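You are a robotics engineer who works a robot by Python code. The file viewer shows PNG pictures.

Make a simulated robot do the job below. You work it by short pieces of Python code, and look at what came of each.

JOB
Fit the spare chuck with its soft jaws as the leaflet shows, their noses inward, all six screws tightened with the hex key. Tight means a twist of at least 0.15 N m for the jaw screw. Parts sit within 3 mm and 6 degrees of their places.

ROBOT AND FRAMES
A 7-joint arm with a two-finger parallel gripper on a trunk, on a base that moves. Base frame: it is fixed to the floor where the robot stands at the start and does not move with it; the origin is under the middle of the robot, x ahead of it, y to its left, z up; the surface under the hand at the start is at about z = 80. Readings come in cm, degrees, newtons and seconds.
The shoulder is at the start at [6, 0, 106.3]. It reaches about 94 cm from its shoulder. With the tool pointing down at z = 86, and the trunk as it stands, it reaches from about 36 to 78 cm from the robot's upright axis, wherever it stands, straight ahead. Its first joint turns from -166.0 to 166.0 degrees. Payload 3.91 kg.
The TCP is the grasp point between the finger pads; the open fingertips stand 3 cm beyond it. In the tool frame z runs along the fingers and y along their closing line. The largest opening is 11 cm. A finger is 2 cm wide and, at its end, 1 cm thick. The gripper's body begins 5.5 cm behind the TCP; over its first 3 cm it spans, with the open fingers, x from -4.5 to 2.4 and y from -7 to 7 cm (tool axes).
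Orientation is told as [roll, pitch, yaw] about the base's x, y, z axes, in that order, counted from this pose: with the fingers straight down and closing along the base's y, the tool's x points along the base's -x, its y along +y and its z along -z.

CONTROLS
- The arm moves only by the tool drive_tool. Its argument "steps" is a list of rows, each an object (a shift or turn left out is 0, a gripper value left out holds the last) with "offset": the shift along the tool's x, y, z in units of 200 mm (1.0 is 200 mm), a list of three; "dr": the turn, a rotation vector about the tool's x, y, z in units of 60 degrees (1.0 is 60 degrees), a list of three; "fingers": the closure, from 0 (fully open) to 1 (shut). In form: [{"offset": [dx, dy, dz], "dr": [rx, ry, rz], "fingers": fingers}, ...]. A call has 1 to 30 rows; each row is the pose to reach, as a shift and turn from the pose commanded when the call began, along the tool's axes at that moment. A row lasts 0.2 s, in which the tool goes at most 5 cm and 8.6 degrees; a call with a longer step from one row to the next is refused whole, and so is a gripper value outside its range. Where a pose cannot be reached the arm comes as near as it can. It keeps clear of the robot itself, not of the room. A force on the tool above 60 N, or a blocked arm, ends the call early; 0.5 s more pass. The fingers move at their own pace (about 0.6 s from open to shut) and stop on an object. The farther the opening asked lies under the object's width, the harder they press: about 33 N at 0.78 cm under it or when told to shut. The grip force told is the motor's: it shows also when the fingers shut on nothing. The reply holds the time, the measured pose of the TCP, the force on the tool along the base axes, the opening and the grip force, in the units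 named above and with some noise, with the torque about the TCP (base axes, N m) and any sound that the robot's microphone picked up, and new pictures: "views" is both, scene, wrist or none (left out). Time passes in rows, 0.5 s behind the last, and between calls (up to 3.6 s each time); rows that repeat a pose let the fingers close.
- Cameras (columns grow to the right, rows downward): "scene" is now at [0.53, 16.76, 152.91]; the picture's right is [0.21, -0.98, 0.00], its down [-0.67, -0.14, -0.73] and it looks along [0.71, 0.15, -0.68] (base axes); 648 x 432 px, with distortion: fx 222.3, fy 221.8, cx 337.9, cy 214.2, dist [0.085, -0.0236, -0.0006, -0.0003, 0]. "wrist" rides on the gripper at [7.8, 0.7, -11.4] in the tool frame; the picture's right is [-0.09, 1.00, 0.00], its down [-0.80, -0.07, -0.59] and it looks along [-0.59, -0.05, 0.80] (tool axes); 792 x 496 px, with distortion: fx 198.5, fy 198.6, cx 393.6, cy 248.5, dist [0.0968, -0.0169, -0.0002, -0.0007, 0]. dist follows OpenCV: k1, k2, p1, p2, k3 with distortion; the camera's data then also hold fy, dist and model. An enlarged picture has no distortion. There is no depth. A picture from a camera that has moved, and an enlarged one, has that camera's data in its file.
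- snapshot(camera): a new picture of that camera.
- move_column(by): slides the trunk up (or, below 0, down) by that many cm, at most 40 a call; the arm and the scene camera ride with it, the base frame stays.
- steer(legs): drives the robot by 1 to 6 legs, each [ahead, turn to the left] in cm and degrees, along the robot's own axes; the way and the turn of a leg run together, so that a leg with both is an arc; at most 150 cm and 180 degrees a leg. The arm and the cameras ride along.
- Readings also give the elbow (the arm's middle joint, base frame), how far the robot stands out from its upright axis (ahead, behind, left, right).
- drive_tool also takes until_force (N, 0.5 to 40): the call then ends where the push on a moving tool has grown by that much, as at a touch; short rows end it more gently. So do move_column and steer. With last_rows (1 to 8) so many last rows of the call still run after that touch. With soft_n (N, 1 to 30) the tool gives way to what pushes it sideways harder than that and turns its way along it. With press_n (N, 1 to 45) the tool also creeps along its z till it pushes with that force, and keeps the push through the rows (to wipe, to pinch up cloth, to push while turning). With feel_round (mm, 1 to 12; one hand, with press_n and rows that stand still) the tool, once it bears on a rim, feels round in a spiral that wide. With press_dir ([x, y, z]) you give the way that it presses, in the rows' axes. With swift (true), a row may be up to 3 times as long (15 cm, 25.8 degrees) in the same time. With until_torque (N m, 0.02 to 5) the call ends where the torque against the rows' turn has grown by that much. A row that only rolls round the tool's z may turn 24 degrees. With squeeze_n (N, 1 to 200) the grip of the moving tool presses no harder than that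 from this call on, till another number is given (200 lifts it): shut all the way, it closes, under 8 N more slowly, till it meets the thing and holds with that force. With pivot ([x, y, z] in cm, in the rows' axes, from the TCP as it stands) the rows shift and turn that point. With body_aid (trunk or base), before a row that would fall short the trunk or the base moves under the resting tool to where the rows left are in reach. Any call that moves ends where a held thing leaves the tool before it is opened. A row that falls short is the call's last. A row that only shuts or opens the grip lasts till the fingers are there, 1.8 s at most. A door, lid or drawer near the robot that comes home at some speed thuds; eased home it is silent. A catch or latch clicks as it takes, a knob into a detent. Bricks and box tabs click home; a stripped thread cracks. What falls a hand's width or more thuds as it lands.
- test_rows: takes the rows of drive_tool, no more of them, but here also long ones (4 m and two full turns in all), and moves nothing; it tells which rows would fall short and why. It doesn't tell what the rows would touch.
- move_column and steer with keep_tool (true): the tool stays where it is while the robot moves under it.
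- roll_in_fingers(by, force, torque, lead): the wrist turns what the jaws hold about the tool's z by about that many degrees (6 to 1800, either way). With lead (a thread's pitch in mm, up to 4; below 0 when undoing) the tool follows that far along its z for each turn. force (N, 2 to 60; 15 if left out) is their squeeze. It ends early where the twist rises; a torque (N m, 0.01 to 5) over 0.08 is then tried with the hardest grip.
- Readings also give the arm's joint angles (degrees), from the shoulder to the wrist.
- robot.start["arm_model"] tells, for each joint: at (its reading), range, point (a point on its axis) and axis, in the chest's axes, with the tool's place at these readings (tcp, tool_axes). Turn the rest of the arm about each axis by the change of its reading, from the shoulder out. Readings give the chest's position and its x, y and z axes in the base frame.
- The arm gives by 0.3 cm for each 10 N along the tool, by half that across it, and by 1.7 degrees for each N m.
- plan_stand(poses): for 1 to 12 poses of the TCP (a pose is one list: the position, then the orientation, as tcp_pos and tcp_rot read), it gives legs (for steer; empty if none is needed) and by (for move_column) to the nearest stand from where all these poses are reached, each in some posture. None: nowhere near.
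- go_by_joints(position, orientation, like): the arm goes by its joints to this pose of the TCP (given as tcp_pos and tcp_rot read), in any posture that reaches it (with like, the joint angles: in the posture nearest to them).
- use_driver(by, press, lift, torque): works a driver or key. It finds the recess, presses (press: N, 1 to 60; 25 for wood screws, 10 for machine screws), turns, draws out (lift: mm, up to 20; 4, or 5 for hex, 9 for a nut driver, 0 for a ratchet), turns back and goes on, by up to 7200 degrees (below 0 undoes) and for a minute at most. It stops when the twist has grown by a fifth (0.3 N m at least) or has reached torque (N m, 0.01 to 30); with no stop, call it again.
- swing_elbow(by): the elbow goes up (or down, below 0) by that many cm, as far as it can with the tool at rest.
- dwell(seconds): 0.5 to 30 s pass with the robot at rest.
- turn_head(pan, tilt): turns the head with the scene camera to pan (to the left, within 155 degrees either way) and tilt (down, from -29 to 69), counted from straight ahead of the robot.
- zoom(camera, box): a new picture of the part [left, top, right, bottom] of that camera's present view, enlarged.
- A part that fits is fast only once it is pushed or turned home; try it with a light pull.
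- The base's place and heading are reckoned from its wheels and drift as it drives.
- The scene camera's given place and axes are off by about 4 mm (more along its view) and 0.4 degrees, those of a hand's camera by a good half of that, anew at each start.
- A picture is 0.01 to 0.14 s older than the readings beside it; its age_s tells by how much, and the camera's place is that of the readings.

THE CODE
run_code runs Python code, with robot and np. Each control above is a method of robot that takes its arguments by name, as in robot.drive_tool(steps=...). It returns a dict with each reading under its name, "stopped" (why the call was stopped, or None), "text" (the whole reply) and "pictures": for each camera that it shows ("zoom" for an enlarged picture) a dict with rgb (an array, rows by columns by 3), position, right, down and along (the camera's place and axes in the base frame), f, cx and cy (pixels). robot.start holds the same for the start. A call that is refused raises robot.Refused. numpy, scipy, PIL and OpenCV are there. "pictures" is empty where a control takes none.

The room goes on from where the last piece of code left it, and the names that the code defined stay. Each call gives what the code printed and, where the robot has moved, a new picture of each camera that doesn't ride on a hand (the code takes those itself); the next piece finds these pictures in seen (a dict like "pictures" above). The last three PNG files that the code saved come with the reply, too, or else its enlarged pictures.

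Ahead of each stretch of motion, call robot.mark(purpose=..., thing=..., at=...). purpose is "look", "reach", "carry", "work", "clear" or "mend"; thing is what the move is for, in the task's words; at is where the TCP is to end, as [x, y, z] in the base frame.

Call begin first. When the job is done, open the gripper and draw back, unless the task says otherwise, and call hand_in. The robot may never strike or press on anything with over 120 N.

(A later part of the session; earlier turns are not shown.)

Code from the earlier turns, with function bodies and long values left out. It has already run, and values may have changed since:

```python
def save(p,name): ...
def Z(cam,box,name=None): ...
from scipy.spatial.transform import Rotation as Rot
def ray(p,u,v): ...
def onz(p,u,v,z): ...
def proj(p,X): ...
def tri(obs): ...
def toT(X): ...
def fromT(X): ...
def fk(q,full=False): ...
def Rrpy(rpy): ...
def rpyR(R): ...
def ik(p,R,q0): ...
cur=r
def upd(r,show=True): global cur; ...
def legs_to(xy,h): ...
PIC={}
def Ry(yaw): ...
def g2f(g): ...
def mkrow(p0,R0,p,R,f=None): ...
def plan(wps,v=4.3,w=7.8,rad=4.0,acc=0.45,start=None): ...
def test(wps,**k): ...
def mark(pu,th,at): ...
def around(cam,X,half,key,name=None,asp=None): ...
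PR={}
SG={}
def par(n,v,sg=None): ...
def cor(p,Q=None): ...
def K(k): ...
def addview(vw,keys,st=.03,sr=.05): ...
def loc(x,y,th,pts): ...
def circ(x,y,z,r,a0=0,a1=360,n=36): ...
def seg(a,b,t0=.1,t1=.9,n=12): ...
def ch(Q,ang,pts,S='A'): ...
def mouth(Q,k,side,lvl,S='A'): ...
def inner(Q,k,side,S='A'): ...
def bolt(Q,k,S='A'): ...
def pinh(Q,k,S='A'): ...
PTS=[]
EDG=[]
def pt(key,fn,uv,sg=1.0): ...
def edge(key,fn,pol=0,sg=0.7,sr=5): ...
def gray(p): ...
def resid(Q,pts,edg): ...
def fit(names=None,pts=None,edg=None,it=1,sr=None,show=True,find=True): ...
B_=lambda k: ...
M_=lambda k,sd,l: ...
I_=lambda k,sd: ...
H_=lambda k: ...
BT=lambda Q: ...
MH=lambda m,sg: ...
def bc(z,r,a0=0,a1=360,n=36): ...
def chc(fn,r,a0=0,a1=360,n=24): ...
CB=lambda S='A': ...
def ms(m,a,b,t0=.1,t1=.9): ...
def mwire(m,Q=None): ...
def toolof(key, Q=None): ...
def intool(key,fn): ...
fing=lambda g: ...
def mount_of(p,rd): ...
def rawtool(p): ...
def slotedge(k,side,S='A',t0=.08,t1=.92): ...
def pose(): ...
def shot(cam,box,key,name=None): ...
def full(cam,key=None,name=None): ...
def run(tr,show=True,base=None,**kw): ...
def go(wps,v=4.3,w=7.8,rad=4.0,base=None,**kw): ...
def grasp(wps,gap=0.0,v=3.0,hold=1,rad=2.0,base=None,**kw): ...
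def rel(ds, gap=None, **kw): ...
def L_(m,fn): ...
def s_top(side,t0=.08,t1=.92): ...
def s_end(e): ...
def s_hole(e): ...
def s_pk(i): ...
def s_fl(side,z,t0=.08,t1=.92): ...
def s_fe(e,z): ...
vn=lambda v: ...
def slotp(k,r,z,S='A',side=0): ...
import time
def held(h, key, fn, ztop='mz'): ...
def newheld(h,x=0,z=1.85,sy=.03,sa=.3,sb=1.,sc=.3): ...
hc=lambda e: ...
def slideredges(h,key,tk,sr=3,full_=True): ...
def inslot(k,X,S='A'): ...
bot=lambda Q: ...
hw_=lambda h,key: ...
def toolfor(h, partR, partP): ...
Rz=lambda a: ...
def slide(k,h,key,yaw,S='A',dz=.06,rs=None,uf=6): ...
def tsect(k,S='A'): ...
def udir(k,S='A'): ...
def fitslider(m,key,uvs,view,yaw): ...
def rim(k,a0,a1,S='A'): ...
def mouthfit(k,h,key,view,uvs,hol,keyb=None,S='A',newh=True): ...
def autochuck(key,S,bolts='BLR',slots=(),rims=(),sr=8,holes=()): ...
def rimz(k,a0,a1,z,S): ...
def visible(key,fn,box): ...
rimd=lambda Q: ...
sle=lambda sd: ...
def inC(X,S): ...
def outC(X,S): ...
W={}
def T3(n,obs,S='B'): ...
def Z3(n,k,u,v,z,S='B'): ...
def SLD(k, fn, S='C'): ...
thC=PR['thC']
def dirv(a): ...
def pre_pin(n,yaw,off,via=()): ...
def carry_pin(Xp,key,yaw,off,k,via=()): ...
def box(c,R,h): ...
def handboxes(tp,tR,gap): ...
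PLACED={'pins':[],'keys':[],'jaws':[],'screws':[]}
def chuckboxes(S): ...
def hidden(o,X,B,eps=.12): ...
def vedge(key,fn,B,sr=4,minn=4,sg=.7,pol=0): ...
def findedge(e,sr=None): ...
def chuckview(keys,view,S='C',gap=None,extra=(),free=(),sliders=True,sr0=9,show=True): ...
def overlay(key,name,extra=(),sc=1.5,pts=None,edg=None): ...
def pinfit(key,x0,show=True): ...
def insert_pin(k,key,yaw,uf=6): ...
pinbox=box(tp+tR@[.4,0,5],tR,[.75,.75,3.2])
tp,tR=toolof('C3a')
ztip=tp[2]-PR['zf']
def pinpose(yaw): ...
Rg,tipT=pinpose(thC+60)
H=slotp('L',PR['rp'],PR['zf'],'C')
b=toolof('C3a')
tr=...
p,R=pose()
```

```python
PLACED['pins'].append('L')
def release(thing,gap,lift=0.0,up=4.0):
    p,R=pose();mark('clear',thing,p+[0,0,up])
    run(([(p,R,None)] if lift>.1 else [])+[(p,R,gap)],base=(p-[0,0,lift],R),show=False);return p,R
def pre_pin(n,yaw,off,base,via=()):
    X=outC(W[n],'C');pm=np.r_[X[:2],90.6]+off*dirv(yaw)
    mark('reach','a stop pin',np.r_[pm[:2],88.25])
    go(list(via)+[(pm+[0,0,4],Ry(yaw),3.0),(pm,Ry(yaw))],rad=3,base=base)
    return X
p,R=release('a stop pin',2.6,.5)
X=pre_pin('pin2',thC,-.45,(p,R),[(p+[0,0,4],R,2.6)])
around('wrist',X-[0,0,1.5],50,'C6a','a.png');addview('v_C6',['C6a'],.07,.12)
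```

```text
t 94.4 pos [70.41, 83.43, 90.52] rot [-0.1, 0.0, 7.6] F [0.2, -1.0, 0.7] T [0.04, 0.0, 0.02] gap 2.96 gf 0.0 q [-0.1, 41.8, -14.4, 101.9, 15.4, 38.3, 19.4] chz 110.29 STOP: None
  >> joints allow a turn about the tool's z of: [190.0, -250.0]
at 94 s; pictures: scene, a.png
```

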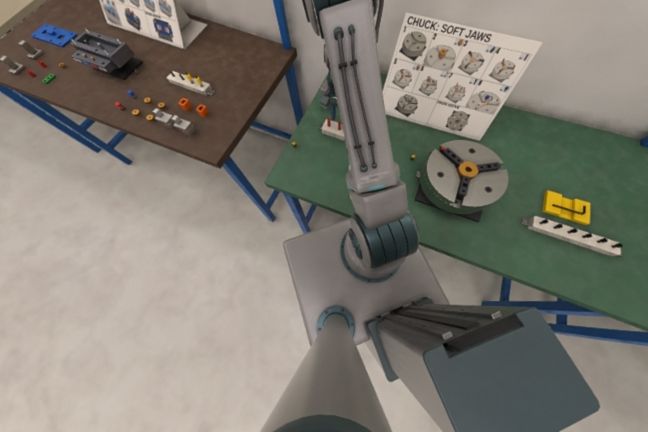

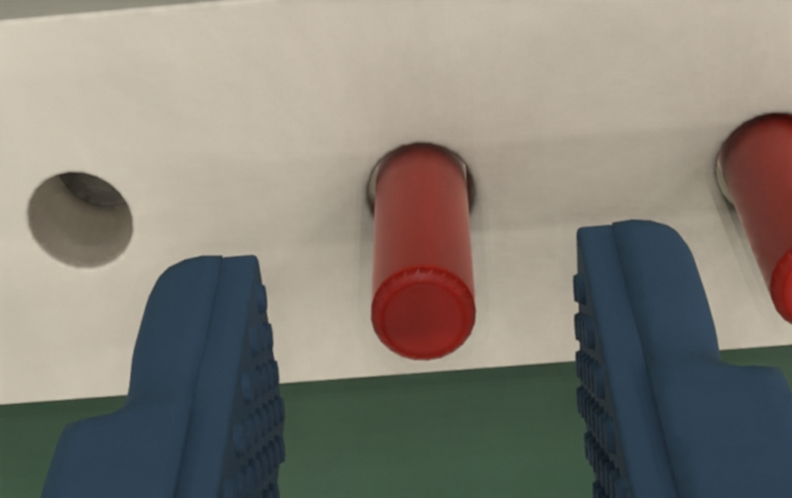

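```python
def carry_pin(Xp,key,yaw,off,k):
    pg=np.r_[Xp[:2],88.25]+off*dirv(yaw);Rg=Ry(yaw)
    grasp([(pg,Rg)],base=toolof(key),v=2.0)
    if not 0.9<cur['finger_gap']<1.4: return
    pe=slotp(k,PR['rp'],99.4,'C')+off*dirv(yaw)
    mark('carry','a stop pin',np.r_[pe[:2],93.3])
    m=pg*.55+pe*.45;m[2]=101
    go([(pg+[0,0,7.5],Rg),(m,Rg),(pe+[0,0,1.2],Rg),(pe,Rg)],base=(pg,Rg),rad=3.2)
k_=K('C6a');Xp=onz(k_,423.5,313,86.15);print(Xp,onz(k_,421.5,193,83.0))
carry_pin(Xp,'C6a',thC,-.45,'F')
shot('wrist',[330,150,470,260],'C7a','a.png');shot('wrist',[220,100,580,320],'C7b','b.png');addview('v_C7',['C7a','C7b'],.1,.12)
def pinview(ka,kb,view,k,x0):
    tp,tR=toolof(ka);chuckview([ka,kb],view,extra=[box(tp+tR@[x0,0,5],tR,[.9,.75,3.2])],free=['sr'+k,'ss'+k,'st'+k])
    PR['pl']=5.27;PR['pr']=.595;e0=pinfit(ka,x0);SG['pdx']=(0,1);SG['pdy']=(0,.1)
    fit(['px','py','pdx','pdy'],pts=[],edg=EDG[e0:],it=3,sr=14)
    print(inslot(k,intool(ka,lambda Q:[[Q['px']+Q['pdx'],Q['py']+Q['pdy'],Q['pz']+Q['pl']],[Q['px'],Q['py'],Q['pz']]])(PR),'C'))
    overlay(ka,'a.png',[chc(lambda Q:pinh(Q,k,'C'),'rph')(PR)]);overlay(kb,'b.png')
pinview('C7a','C7b','v_C7','F',-.45)
```

```text
[70.91 83.49 86.15] [70.87 83.5  83.  ]
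t 95.9 pos [70.46, 83.22, 88.18] rot [-0.1, 0.0, 7.6] F [-0.2, -0.7, 0.4] T [-0.02, 0.01, -0.01] gap 1.04 gf 32.9 q [0.6, 44.3, -13.6, 101.8, 16.0, 35.9, 18.8] chz 110.29 STOP: None
  >> mean force: [-0.38, -0.31, 0.09] | joints allow a turn about the tool's z of: [190.0, -250.0]
t 99.6 pos [59.13, 33.63, 99.47] rot [-0.1, 0.0, 7.6] F [-0.2, -0.6, -0.5] T [0.03, 0.01, 0.0] gap 1.04 gf 32.9 q [47.7, 13.0, -35.0, 135.4, 13.0, 34.5, -50.5] chz 110.29 STOP: None
  >> joints allow a turn about the tool's z of: [280.0, -130.0]
rms 0.42 n 272
srF=6.295±0.013  ssF=0.002±0.027  stF=-0.005±0.664
{'v_C7_tx': 0.129, 'v_C7_ty': 0.137, 'v_C7_tz': 0.158, 'v_C7_rx': 0.058, 'v_C7_ry': -0.016, 'v_C7_rz': -0.08}
rms 1.9 n 51
px=-0.470±0.009  py=0.002±0.008  pdx=-0.081±0.011  pdy=0.034±0.012
[[10.48  0.2   4.23]
 [10.56  0.22  9.5 ]]
at 100 s; pictures: scene, a.png, b.png
```

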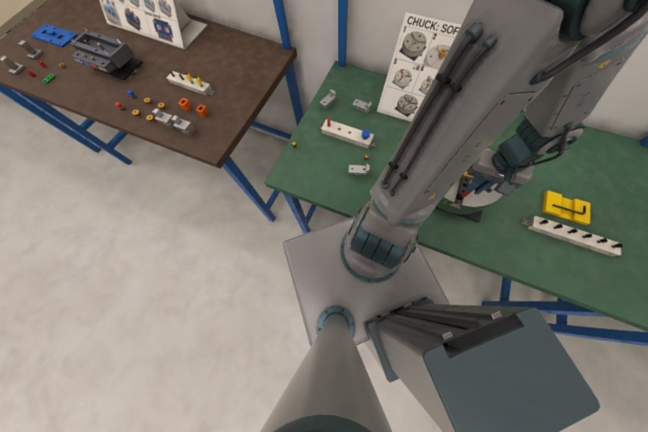

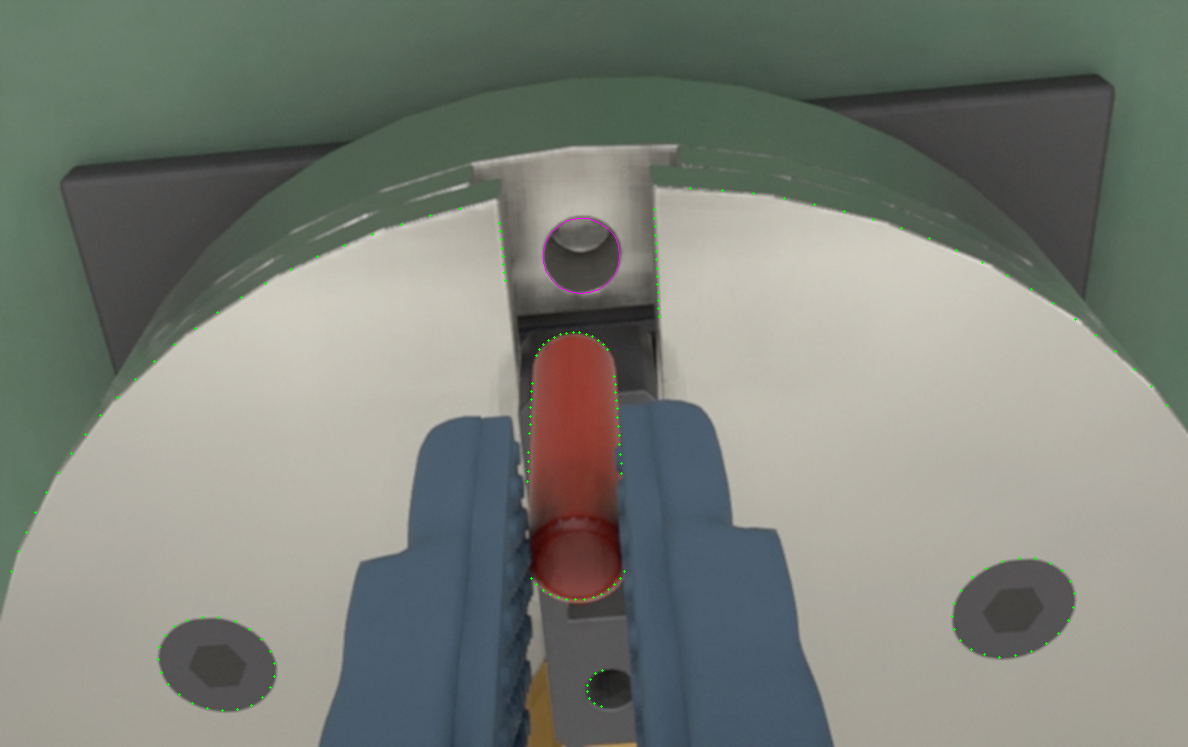

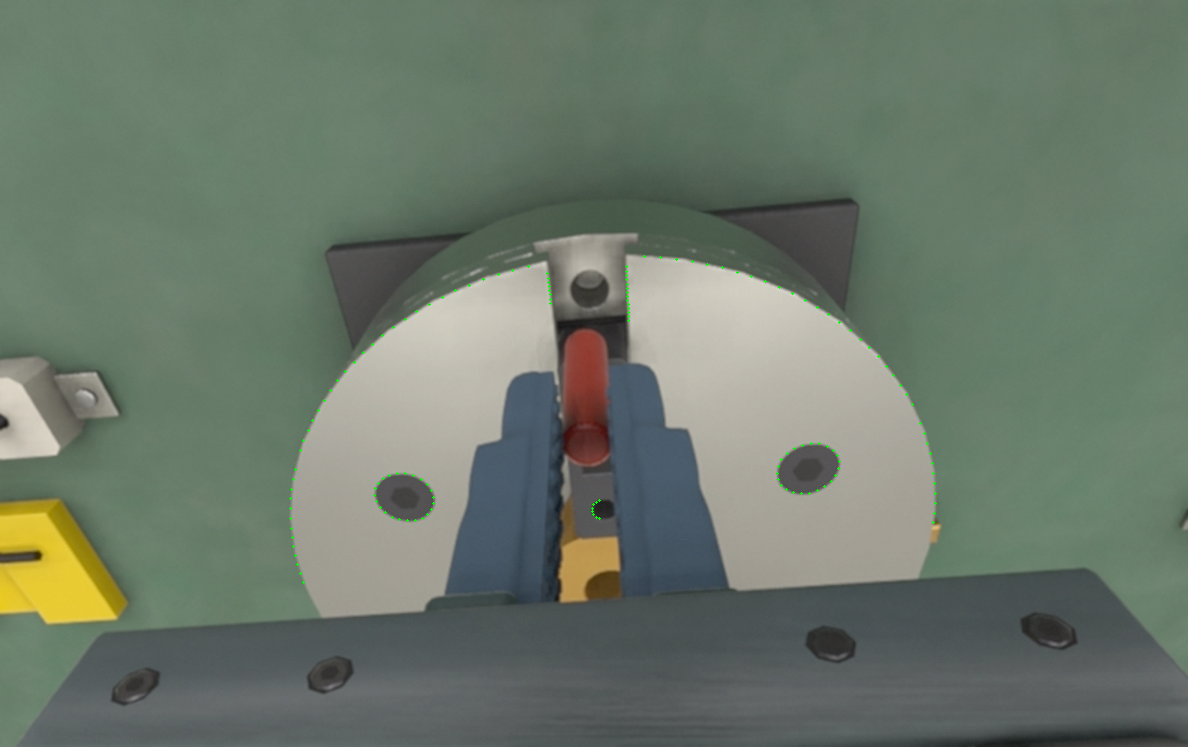

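```python
def insert_pin(k,key,yaw,uf=8):
    Rg,tipT=pinpose(yaw);H=slotp(k,PR['rp'],PR['zf'],'C');b=toolof(key);h0=(b[0]+b[1]@tipT)[2]-H[2]
    hs=list(np.arange(h0-.25,.7,-.5))+[.45,.2,0,-.2,-.45,-.8,-1.2,-1.55,-1.8,-1.95,-2.1,-2.2]
    r=run([(H+[0,0,h]-Rg@tipT,Rg,None) for h in hs],base=b,until_force=uf);print('tcp',inslot(k,pose()[0],'C'));return r
PR['pdy']=0.015
insert_pin('F','C7a',thC)
shot('wrist',[330,150,470,260],'C8a','a.png')
```

```text
t 103.6 pos [59.13, 33.93, 93.28] rot [-0.2, 0.8, 7.3] F [0.3, -3.4, 3.8] T [-0.12, -0.04, -0.01] gap 1.03 gf 33.1 q [54.3, 22.4, -27.6, 137.4, 23.0, 24.9, -58.6] chz 110.29 STOP: None
  >> joints allow a turn about the tool's z of: [280.0, -200.0]
tcp [[11.13  0.02  5.57]]
at 104 s; pictures: scene, a.png
```

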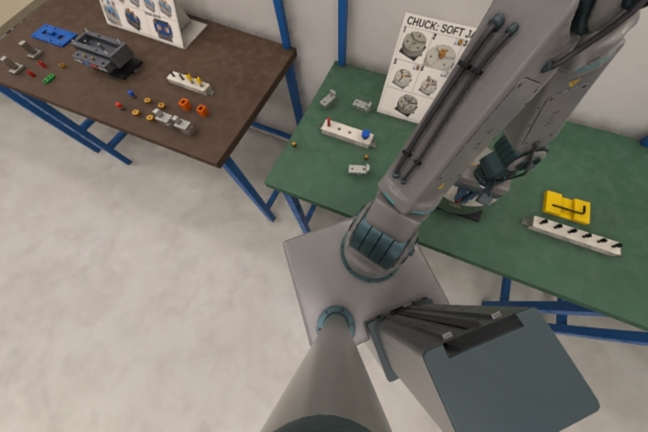

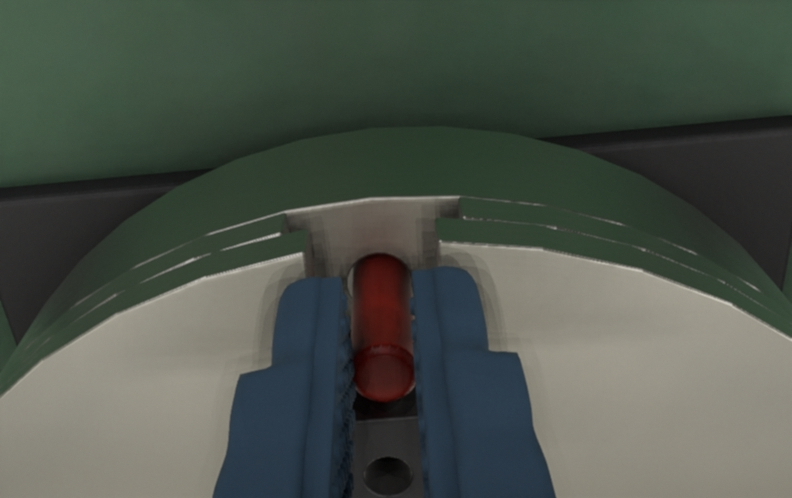

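```python
PLACED['pins'].append('F')
p,R=release('a stop pin',2.6,.15)
X=pre_pin('pin1',thC-60,.45,(p,R),[(p+[0,0,4],R,2.6)])
around('wrist',X-[0,0,1.5],50,'C9a','a.png');addview('v_C9',['C9a'],.07,.12)
```

```text
t 108.3 pos [70.71, 87.54, 90.55] rot [-0.3, -0.1, -53.0] F [-0.2, 0.2, -0.6] T [-0.03, 0.0, 0.01] gap 3.02 gf 0.1 q [-15.9, 49.5, -34.1, 94.8, 35.5, 47.3, 69.2] chz 110.27 STOP: None
  >> joints allow a turn about the tool's z of: [120.0, -310.0]
at 108 s; pictures: scene, a.png
```

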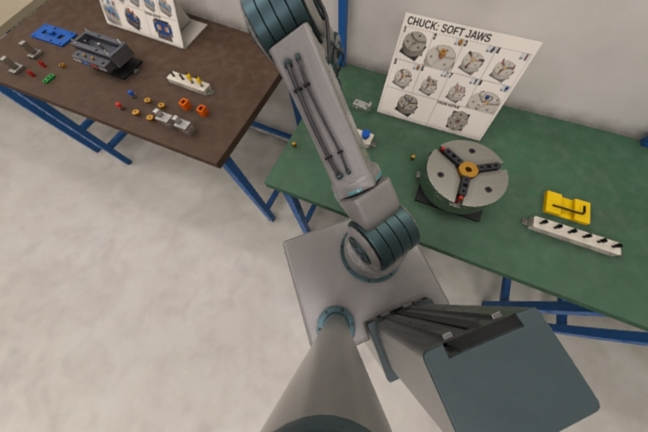

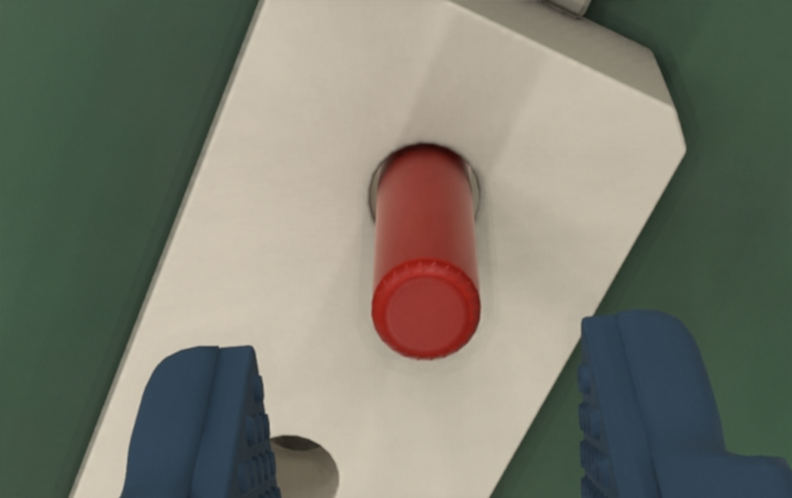

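```python
full('wrist','C9');PIC['C9']['view']='v_C9'
k_=K('C9a');Xp=onz(k_,426,309,86.15);print(Xp,onz(k_,424.5,196,83.0))
carry_pin(Xp,'C9a',thC-60,.45,'R')
shot('wrist',[330,150,470,250],'C10a');shot('wrist',[180,0,600,270],'C10b');addview('v_C10',['C10a','C10b'],.1,.12)
pinview('C10a','C10b','v_C10','R',.45)
```

```text
[70.44 87.96 86.15] [70.42 88.01 83.  ]
t 109.6 pos [70.63, 87.57, 88.12] rot [0.3, -0.1, -52.5] F [0.1, -0.6, 1.0] T [0.0, -0.02, -0.01] gap 1.05 gf 32.7 q [-15.1, 51.5, -32.5, 94.9, 36.8, 44.4, 67.9] chz 110.27 STOP: None
  >> mean force: [-0.11, 0.15, 0.0] | joints allow a turn about the tool's z of: [120.0, -310.0]
t 113.8 pos [77.22, 26.55, 99.18] rot [0.3, 0.0, -52.4] F [0.4, -1.0, 0.0] T [0.01, 0.02, 0.01] gap 1.05 gf 33.3 q [48.5, 39.5, -40.1, 98.2, 31.0, 53.8, 1.3] chz 110.26 STOP: None
  >> joints allow a turn about the tool's z of: [190.0, -240.0]
rms 0.43 n 295
srR=6.331±0.008  ssR=0.031±0.008  stR=0.142±0.184
{'v_C10_tx': -0.052, 'v_C10_ty': 0.057, 'v_C10_tz': 0.136, 'v_C10_rx': 0.009, 'v_C10_ry': -0.064, 'v_C10_rz': -0.011}
rms 0.44 n 52
px=0.432±0.005  py=0.004±0.006  pdx=-0.095±0.008  pdy=-0.053±0.009
[[10.99  0.14  3.98]
 [10.91  0.17  9.25]]
at 114 s; pictures: scene, a.png, b.png
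```

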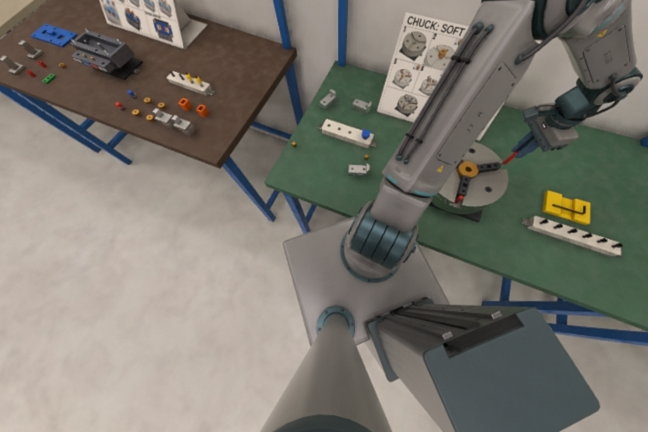

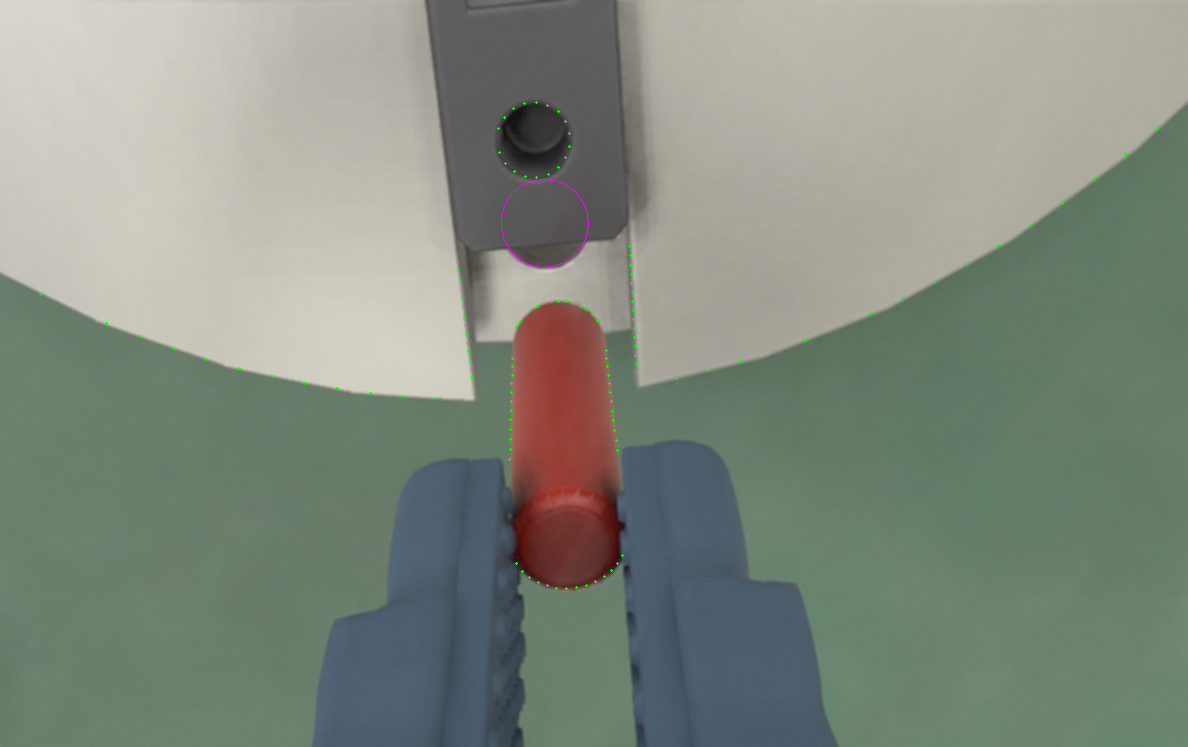

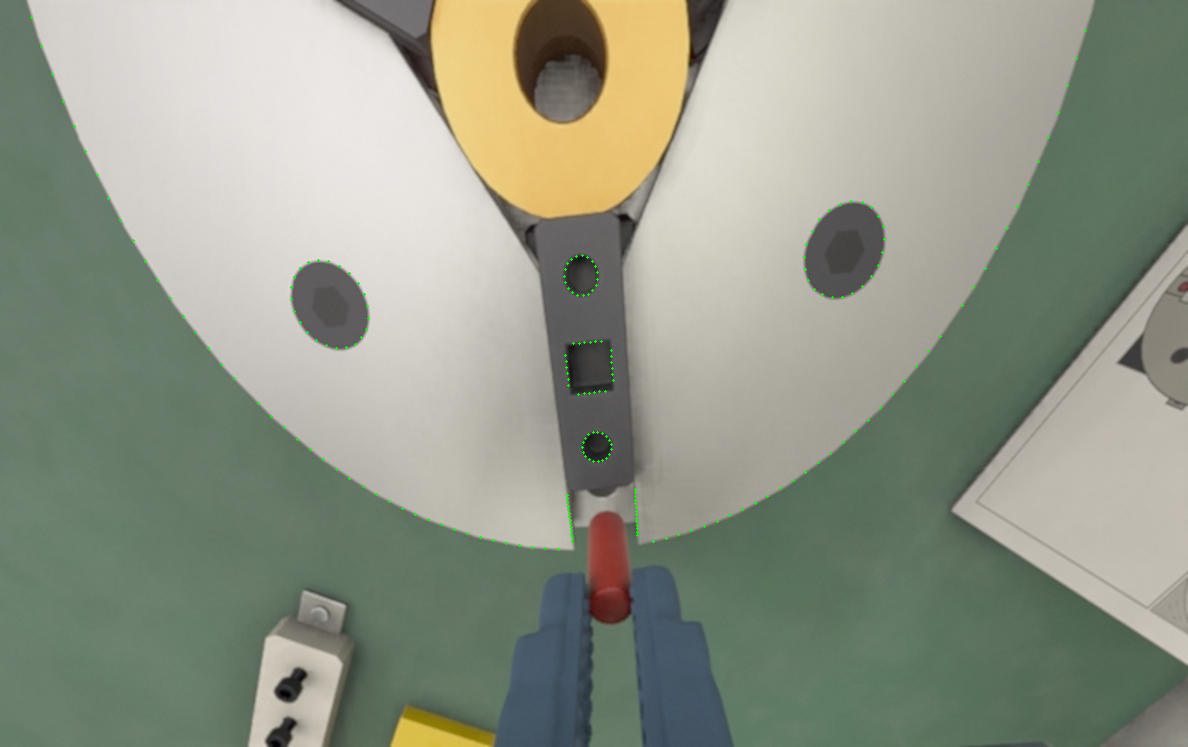

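```python
PR['pdx']*=.6
insert_pin('R','C10a',thC-60)
shot('wrist',[330,150,470,260],'C11a','a.png');shot('scene',[415,135,520,212],'C11s','b.png');save(PIC['C0k3'],'c.png')
```

```text
t 117.6 pos [76.97, 26.7, 93.22] rot [0.3, 0.6, -52.4] F [-0.6, 0.7, 5.3] T [-0.02, 0.01, 0.0] gap 1.05 gf 33.1 q [51.2, 44.5, -36.2, 100.0, 34.8, 47.7, -1.7] chz 110.27 STOP: None
  >> joints allow a turn about the tool's z of: [190.0, -240.0]
tcp [[11.09  0.09  5.56]]
at 118 s; pictures: scene, a.png, b.png, c.png
```

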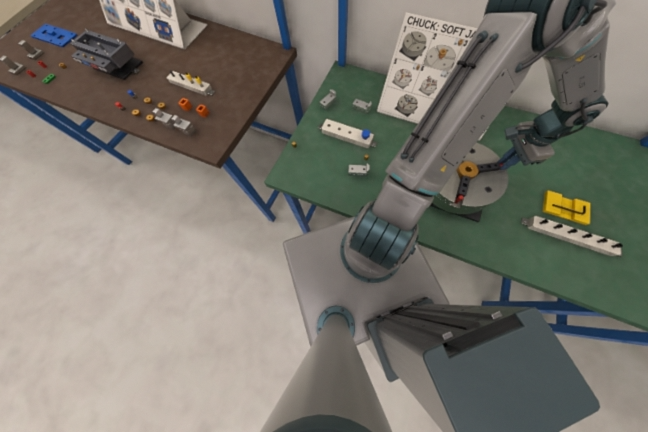

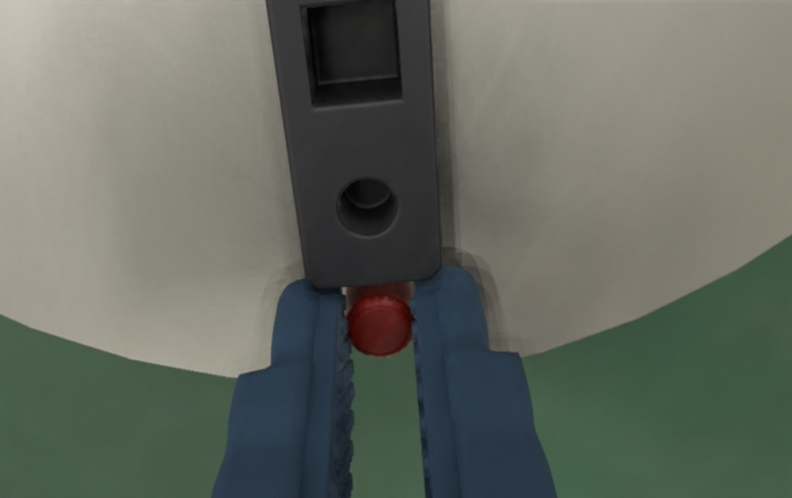

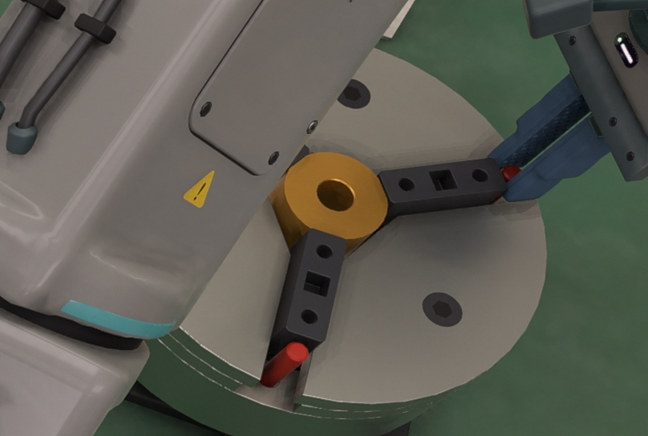

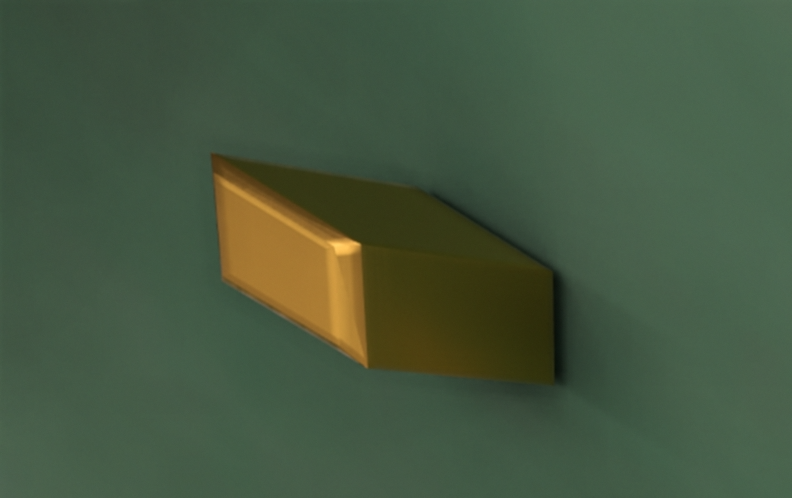

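```python
PLACED['pins'].append('R')
class TD(dict):
    def __getitem__(s,k): s.used.add(k);return dict.__getitem__(s,k)
def deps(pts,edg):
    Q=TD(PR);Q.used=set();resid(Q,pts,edg);return Q.used
def gfit(names,pts,edg,it=4,show=True):
    obs=[([p],[]) for p in pts]+[([],[e]) for e in edg if 'tg' in e and e['ok'].sum()>0];D=[sorted(deps(*o)&set(names)) for o in obs];ix={n:i for i,n in enumerate(names)}
    for j in range(it):
        A=np.zeros((len(names),)*2);b=np.zeros(len(names));ss=0;nn=0
        for o,d in zip(obs,D):
            r=resid(PR,*o)[0];J=np.zeros((len(r),len(d)))
            for c,n in enumerate(d):
                v=PR[n];PR[n]=v+1e-4;J[:,c]=(resid(PR,*o)[0]-r)/1e-4;PR[n]=v
            w=1/np.sqrt(1+r*r/2);I=[ix[n] for n in d];A[np.ix_(I,I)]+=J.T@(w[:,None]*J);b[I]-=J.T@(w*r);ss+=(r*r).sum();nn+=len(r)
        for n in names:
            m,sg=SG.get(n,(PR[n],10));A[ix[n],ix[n]]+=1/sg**2;b[ix[n]]-=(PR[n]-m)/sg**2
        dx=np.linalg.solve(A,b)
        for n in names: PR[n]+=float(dx[ix[n]])
    sd=np.sqrt(np.diag(np.linalg.inv(A)))
    if show: print('rms',round(np.sqrt(ss/nn),2),nn);print('  '.join(f'{n}={PR[n]:.3f}±{d:.3f}' for n,d in zip(names,sd) if not n.startswith('v_')))
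bad={'px','py','pz'}
GE=[e for e in EDG if 'tg' in e and not (deps([],[e])&bad)];GP=list(PTS)
names=sorted(deps(GP,GE))
for n in names:
    if n.startswith('v_'): SG[n]=(0,.07 if '_t' in n else .1)
PR0=dict(PR);t=time.time();gfit(names,GP,GE,it=3);print(time.time()-t)
print({v:[round(PR[n],2) for n in vn(v)] for v in sorted({n[:-3] for n in names if n.startswith('v_')})})
save(PIC['C0k1'],'a.png')
```

```text
rms 0.64 4873
R=12.448±0.011  br=2.918±0.006  bx=107.260±0.041  by=25.526±0.039  bz=85.392±0.133  cxA=70.224±0.025  cxB=70.028±0.030  cxC=70.259±0.037  cyA=35.394±0.026  cyB=35.357±0.031  cyC=35.384±0.035  h1_a=-0.078±0.064  h1_b=-0.068±0.067  h1_c=-0.004±0.074  h1_x=-0.085±0.027  h1_y=0.007±0.009  h1_z=1.801±0.130  h2_a=-0.197±0.122  h2_b=0.052±0.110  h2_c=0.085±0.122  h2_x=-0.080±0.028  h2_y=0.001±0.010  h2_z=1.931±0.131  h3_a=0.157±0.118  h3_b=-0.144±0.110  h3_c=-0.007±0.119  h3_x=-0.129±0.028  h3_y=0.004±0.010  h3_z=1.933±0.131  hW=1.678±0.009  hbx=-0.018±0.031  hbx2=-0.051±0.032  hby=0.001±0.008  hbz=2.010±0.133  hbz2=2.052±0.134  hw=1.178±0.002  m1t=97.068±0.077  m1x=98.855±0.034  m1y=26.265±0.034  m2t=21.217±0.132  m2x=58.341±0.078  m2y=10.737±0.076  m3t=-99.375±0.132  m3x=63.786±0.075  m3y=-17.536±0.079  mW=1.588±0.002  md=2.201±0.003  mf=0.948±0.014  mhr=0.441±0.001  ml=3.479±0.005  mp=0.646±0.001  mw=1.097±0.002  mz=83.783±0.131  rb=8.505±0.008  rbh=1.087±0.002  rbore=2.054±0.005  ri=3.973±0.014  rp=10.665±0.010  rph=0.657±0.002  scene_rx=-0.027±0.038  scene_ry=0.193±0.041  scene_rz=0.419±0.047  scene_tx=0.349±0.073  scene_ty=0.002±0.075  scene_tz=-0.504±0.137  srF=6.299±0.015  srL=6.329±0.008  srR=6.317±0.009  ssF=0.015±0.012  ssL=0.006±0.006  ssR=0.034±0.007  stF=0.201±0.277  stL=-0.284±0.106  stR=0.145±0.162  sz=91.370±0.130  thA=7.355±0.055  thB=7.326±0.073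  thC=7.317±0.065  tz=80.276±0.132  wrist_rx=0.274±0.040  wrist_ry=-0.173±0.046  wrist_rz=0.263±0.050  wrist_tx=-0.176±0.014  wrist_ty=0.012±0.080  wrist_tz=0.017±0.106  zf=87.793±0.131  zm=88.869±0.131  zt=89.993±0.130
5.7536375522613525
{'v_A0': [0.03, -0.09, -0.11, -0.06, -0.05, -0.01], 'v_A1': [0.0, 0.02, -0.06, -0.05, -0.13, 0.02], 'v_A11': [-0.0, -0.02, 0.03, 0.18, 0.09, 0.07], 'v_A12': [0.03, -0.01, 0.03, 0.02, 0.0, -0.07], 'v_A2': [0.0, 0.0, 0.0, -0.0, -0.0, 0.0], 'v_A3': [-0.01, 0.05, -0.14, 0.0, 0.05, 0.04], 'v_A6': [-0.0, 0.03, -0.09, 0.02, 0.07, 0.08], 'v_A7': [0.0, 0.0, -0.0, -0.01, -0.0, -0.02], 'v_A8': [-0.06, 0.05, 0.06, -0.02, -0.04, 0.14], 'v_A9': [-0.05, -0.06, 0.04, 0.0, 0.0, 0.08], 'v_B0': [-0.03, -0.0, -0.02, -0.01, 0.0, -0.04], 'v_B1': [0.0, -0.07, 0.09, 0.07, -0.07, -0.05], 'v_B2': [0.09, -0.08, -0.15, -0.03, 0.12, -0.05], 'v_C10': [-0.06, 0.04, 0.05, -0.07, -0.04, -0.05], 'v_C2': [-0.01, -0.01, 0.14, 0.07, -0.01, -0.01], 'v_C3': [0.07, -0.01, 0.02, -0.03, 0.01, 0.05], 'v_C7': [0.07, 0.13, 0.08, -0.01, 0.03, -0.11]}
at 118 s; pictures: a.png
```

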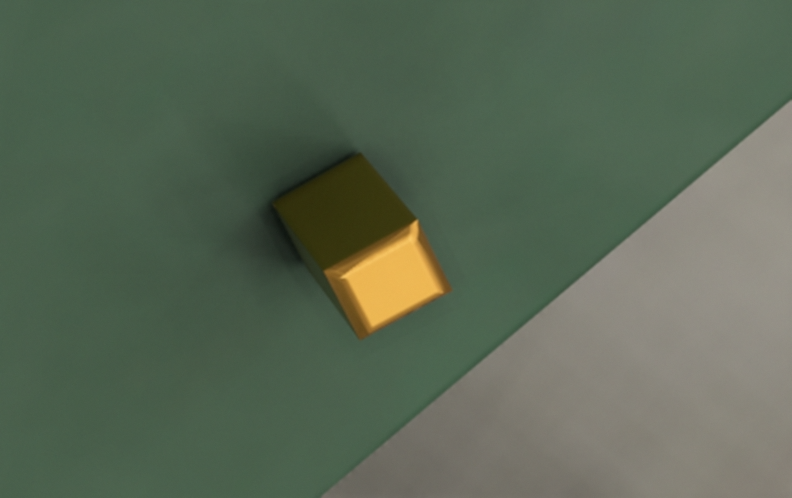

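```python
KY={}
for n,key,uvs in [('key3','C0k3',[(212,153),(361,243),(368,367),(222,280)]),('key2','C0j',[(270,391),(301,434),(272,461),(242,423)]),('key1','C0k1',[(325,270),(417,220),(451,290),(361,339)])]:
    X=np.array([inC(onz(K(key),u,v,82.6),'C') for u,v in uvs]);d=np.roll(X,-1,0)-X;a=np.degrees(np.angle(np.exp(4j*np.arctan2(d[:,1],d[:,0])).mean()))/4
    print(n,X.mean(0),W[n],np.linalg.norm(d,axis=1),a);KY[n]=(X.mean(0),a)
# height of key3 from its foot corners
Xt=onz(K('C0k3'),368,367,82.6);o,d=ray(K('C0k3'),555,383);t_=np.linalg.lstsq(d[:2,None],(Xt-o)[:2],rcond=None)[0][0];print('foot z',(o+t_*d)[2])
# pocket depth from the slider picture
for key,a,b in [('A6b',(377,319),(379,291)),('B1b',(373,316),(376,290))]:
    Xt=onz(K(key),*a,PR['mz']);o,d=ray(K(key),*b);t_=np.linalg.lstsq(d[:2,None],(Xt-o)[:2],rcond=None)[0][0];print('pocket depth',PR['mz']-(o+t_*d)[2])
```

```text
key3 [ 5.6  16.94 82.6 ] [ 5.48 16.76 82.68] [1.18 1.19 1.19 1.18] 1.5948328342076683
key2 [-0.86 33.28 82.6 ] [-0.93 33.08 82.68] [1.13 1.17 1.05 1.21] -20.136091769998167
key1 [-6.07 61.29 82.6 ] [-6.32 61.01 82.68] [1.16 1.16 1.16 1.18] -17.363450756503727
foot z 80.6406522202348
pocket depth 1.1829171371579292
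pocket depth 1.114428346574968
at 118 s; pictures: none, as the robot has not moved
```

```python
thC=PR['thC'];NV=[11]
def newview(*boxes,st=.1):
    NV[0]+=1;v=f'C{NV[0]}';ks=[]
    for i,b in enumerate(boxes):
        k=v+'abcd'[i];ks.append(k)
        if isinstance(b,tuple): around('wrist',b[0],b[1],k)
        else: shot('wrist',b,k)
    addview('v_'+v,ks,st,.12);return ks,'v_'+v
par('kh',.595,.01);par('kz',82.58,.05);par('kl',2.16,.05)
def sq(h,z,i,t0=.15,t1=.85):
    c=[(1,1),(1,-1),(-1,-1),(-1,1),(1,1)]
    return seg([c[i][0]*h,c[i][1]*h,z],[c[i+1][0]*h,c[i+1][1]*h,z],t0,t1,8)
def pre_key(n,yaw,base,via=()):
    X=outC(KY[n][0],'C');pm=np.r_[X[:2],87.4]
    mark('reach','a brass key',np.r_[pm[:2],84.8])
    go(list(via)+[(pm+[0,0,5],Ry(yaw),3.0),(pm,Ry(yaw))],rad=3.5,base=base)
    ks,v=newview((X-[0,0,1],45));par('kx',X[0],.5);par('ky',X[1],.5);par('kt',yaw,5);save(PIC[ks[0]],'a.png');return ks[0],v
p,R=release('a stop pin',2.6,.2)
yk=thC+KY['key2'][1]
kk,vk=pre_key('key2',yk,(p,R),[(p+[0,0,4],R,2.6),(outC([2,15,97.5],'C'),Ry(yk-15))])
```

```text
t 121.5 pos [65.19, 68.38, 87.2] rot [0.2, -0.2, -12.9] F [-0.2, -0.3, -0.2] T [0.03, -0.01, -0.01] gap 2.95 gf 0.0 q [5.3, 35.8, -20.4, 127.2, 33.3, 21.9, 9.5] chz 110.27 STOP: None
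  >> joints allow a turn about the tool's z of: [190.0, -270.0]
at 122 s; pictures: scene, a.png
```

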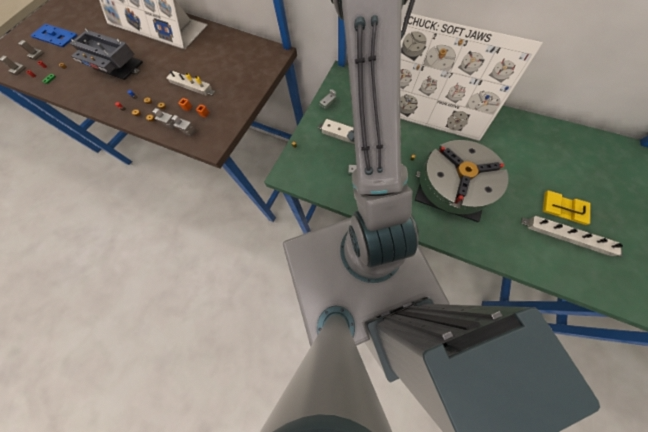

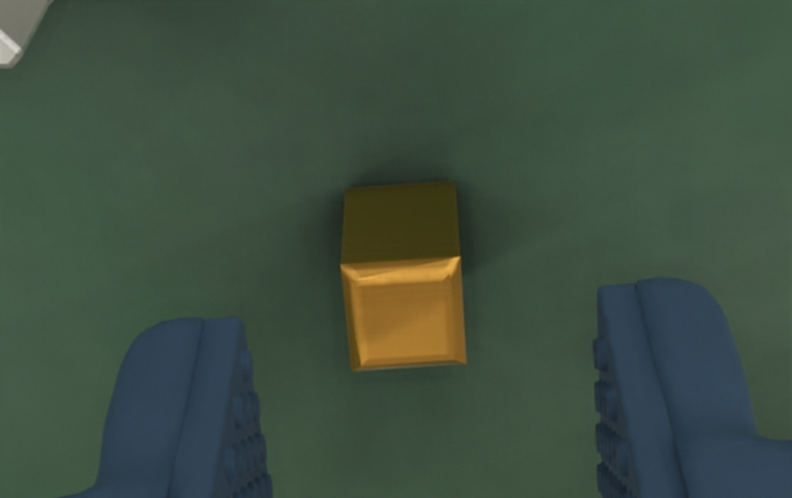

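```python
def keyfit(key,uvs):
    X=np.array([onz(K(key),u,v,PR['kz']) for u,v in uvs]);c=X.mean(0);PR['kx'],PR['ky']=c[:2];SG['kx']=(c[0],1);SG['ky']=(c[1],1);e0=len(EDG)
    for i in range(4): edge(key,L_('k',lambda Q,i=i:sq(Q['kh'],Q['kz'],i)),sr=5)
    edge(key,L_('k',lambda Q:sq(Q['kh'],Q['kz']-Q['kl'],2)),sr=6)
    fit(['kx','ky','kt','kz','kl'],pts=[],edg=EDG[e0:],it=3,sr=8)
def carry_key(key,k,yaw,via=()):
    pg=np.array([PR['kx'],PR['ky'],PR['kz']+.12+2.08]);Rg=Ry(PR['kt'])
    grasp([(pg,Rg)],base=toolof(key),v=2.0)
    if not 0.9<cur['finger_gap']<1.4: return
    pe=slotp(k,PR['sr'+k],PR['sz']+4.48+1.0,'C')
    mark('carry','a brass key',pe-[0,0,2.2])
    via=list(via) or [(np.r_[(pg*.55+pe*.45)[:2],98.5],Ry((PR['kt']+yaw)/2))]
    go([(pg+[0,0,9],Rg)]+via+[(pe+[0,0,1.2],Ry(yaw)),(pe,Ry(yaw))],base=(pg,Rg),rad=4)
def keyview(k):
    ks,v=newview([330,150,470,260],[200,40,600,300]);ka,kb=ks
    tp,tR=toolof(ka);chuckview(ks,v,extra=[box(tp+tR@[0,0,3.3],tR,[.75,.75,1.3])],free=['sr'+k,'ss'+k,'st'+k])
    hn=newheld('hk',0,2.2,sa=.3,sb=1.5,sc=.3);SG['hk_z']=(2.2,.06);e0=len(EDG)
    for i in (0,2): edge(ka,held('hk',ka,lambda Q,i=i:sq(Q['kh'],0,i),None),sr=5)
    edge(ka,held('hk',ka,lambda Q:sq(Q['kh'],-Q['kl'],2),None),sr=5)
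    for s_ in (1,-1): edge(ka,held('hk',ka,lambda Q,s_=s_:seg([-Q['kh'],s_*Q['kh'],-1.3],[-Q['kh'],s_*Q['kh'],-2.1],0,1,6),None),sr=3,sg=1.5)
    fit(hn,pts=[],edg=EDG[e0:],it=3,sr=10)
    print('key foot',inslot(k,held('hk',ka,lambda Q:[[0,0,-2.28]],None)(PR),'C'),'pocket',PR['sr'+k],PR['ss'+k],PR['sz']-PR['zf'])
    overlay(ka,'a.png');overlay(kb,'b.png');return ka
keyfit(kk,[(341,265),(460,256),(466,363),(352,371)])
carry_key(kk,'F',thC)
ka=keyview('F')
```

```text
rms 1.07 n 36
kx=65.315±0.015  ky=68.057±0.005  kt=-15.043±0.297  kz=82.560±0.031  kl=1.952±0.011
t 123.0 pos [65.16, 68.03, 84.75] rot [0.2, 0.0, -14.7] F [-0.1, -0.4, -0.9] T [-0.02, -0.03, -0.03] gap 1.07 gf 33.1 q [8.5, 39.2, -17.0, 126.8, 36.1, 18.4, 8.1] chz 110.26 STOP: None
  >> mean force: [-0.18, 0.06, 0.02] | joints allow a turn about the tool's z of: [190.0, -280.0]
t 125.9 pos [64.07, 34.5, 96.99] rot [0.0, 0.1, 7.4] F [0.0, 0.7, 0.2] T [0.04, 0.0, 0.0] gap 1.07 gf 33.4 q [46.8, 21.4, -32.2, 129.4, 20.4, 34.0, -51.7] chz 110.27 STOP: None
  >> joints allow a turn about the tool's z of: [270.0, -200.0]
rms 0.35 n 260
srF=6.305±0.008  ssF=0.034±0.024  stF=0.015±0.578
{'v_C13_tx': -0.044, 'v_C13_ty': 0.004, 'v_C13_tz': 0.091, 'v_C13_rx': -0.071, 'v_C13_ry': -0.065, 'v_C13_rz': -0.058}
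rms 0.87 n 35
hk_x=-0.034±0.024  hk_y=0.018±0.011  hk_z=2.332±0.043  hk_a=0.062±0.280  hk_b=1.930±0.244  hk_c=-0.157±0.275
key foot [[6.27 0.   4.56]] pocket 6.304828710845355 0.03367416485062785 3.576584367226772
at 126 s; pictures: scene, a.png, b.png
```

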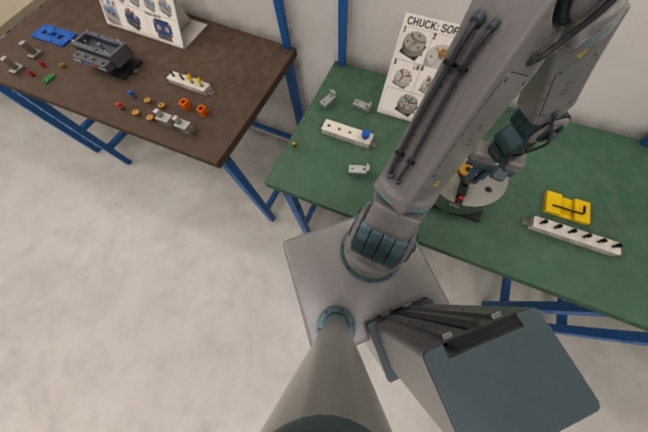

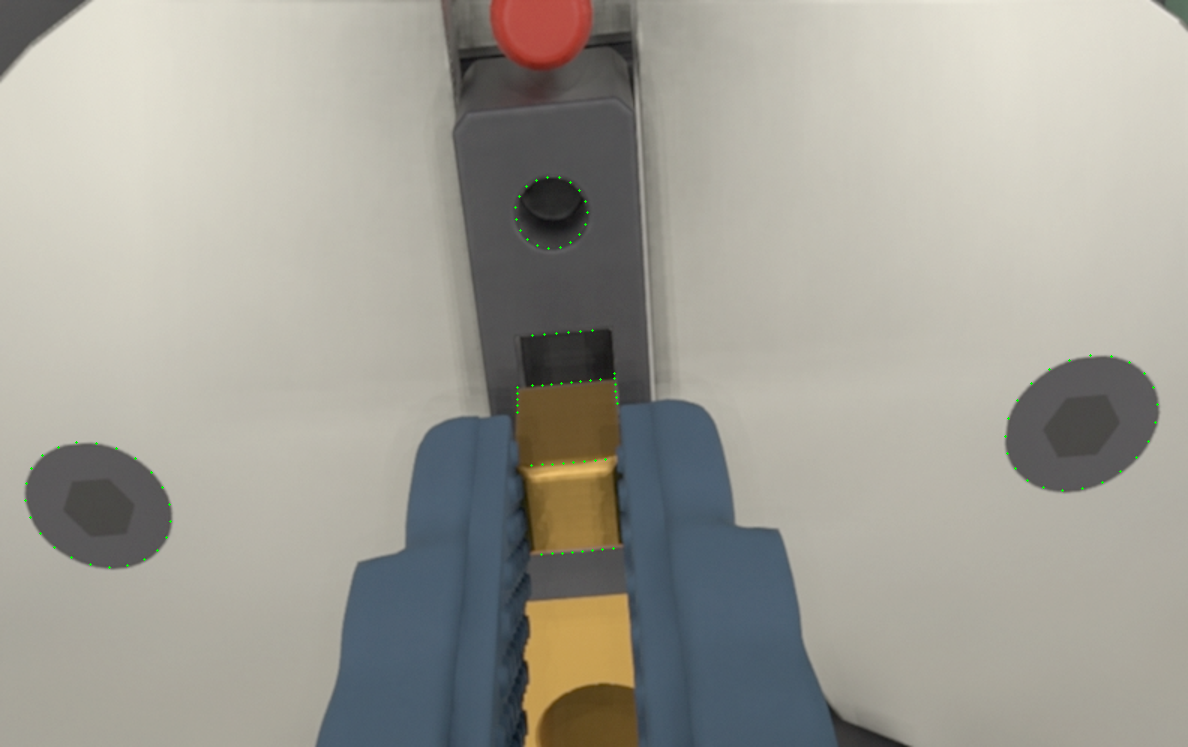

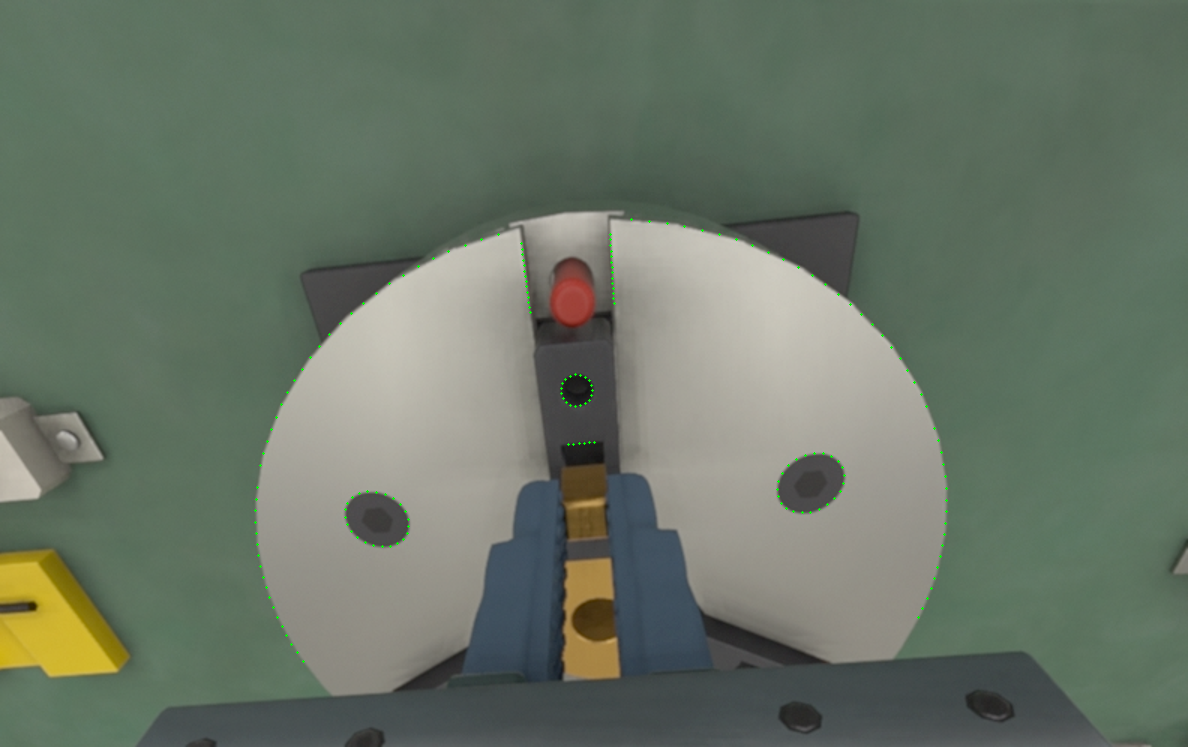

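```python
def insert_key(k,key,yaw,uf=7):
    foot=toolof(key)[1].T@(held('hk',key,lambda Q:[[0,0,-2.25]],None)(PR)[0]-toolof(key)[0])
    Rg=Ry(yaw+PR['st'+k]*.5);H=slotp(k,PR['sr'+k],PR['sz'],'C',PR['ss'+k]);b=toolof(key);h0=(b[0]+b[1]@foot)[2]-H[2]
    hs=list(np.arange(h0-.2,.35,-.3))+[.2,0,-.2,-.45,-.7,-.95,-1.1,-1.25,-1.35,-1.45]
    r=run([(H+[0,0,h]-Rg@foot,Rg,None) for h in hs],base=b,until_force=uf);print('foot depth',H[2]-(pose()[0]+Rg@foot)[2]);return r
PR['hk_b']=1.0
insert_key('F',ka,thC)
shot('wrist',[330,150,470,260],'tmp','a.png')
```

```text
t 129.0 pos [64.04, 34.64, 94.69] rot [0.0, 0.1, 7.4] F [0.2, 0.4, 0.5] T [0.03, 0.02, 0.0] gap 1.07 gf 32.6 q [49.3, 24.2, -29.6, 130.1, 23.5, 30.6, -54.6] chz 110.26 STOP: stopped in row 12: the force on the tool changed by as much as was asked; the commanded pose now lies on the row's line, as far along as the tool got
  >> joints allow a turn about the tool's z of: [270.0, -200.0] | stopped in row 12: the force on the tool changed by as much as was asked; the commanded pose now lies on the row's line, as far along as the tool got
foot depth 1.170130945425612
at 129 s; pictures: scene, a.png
```

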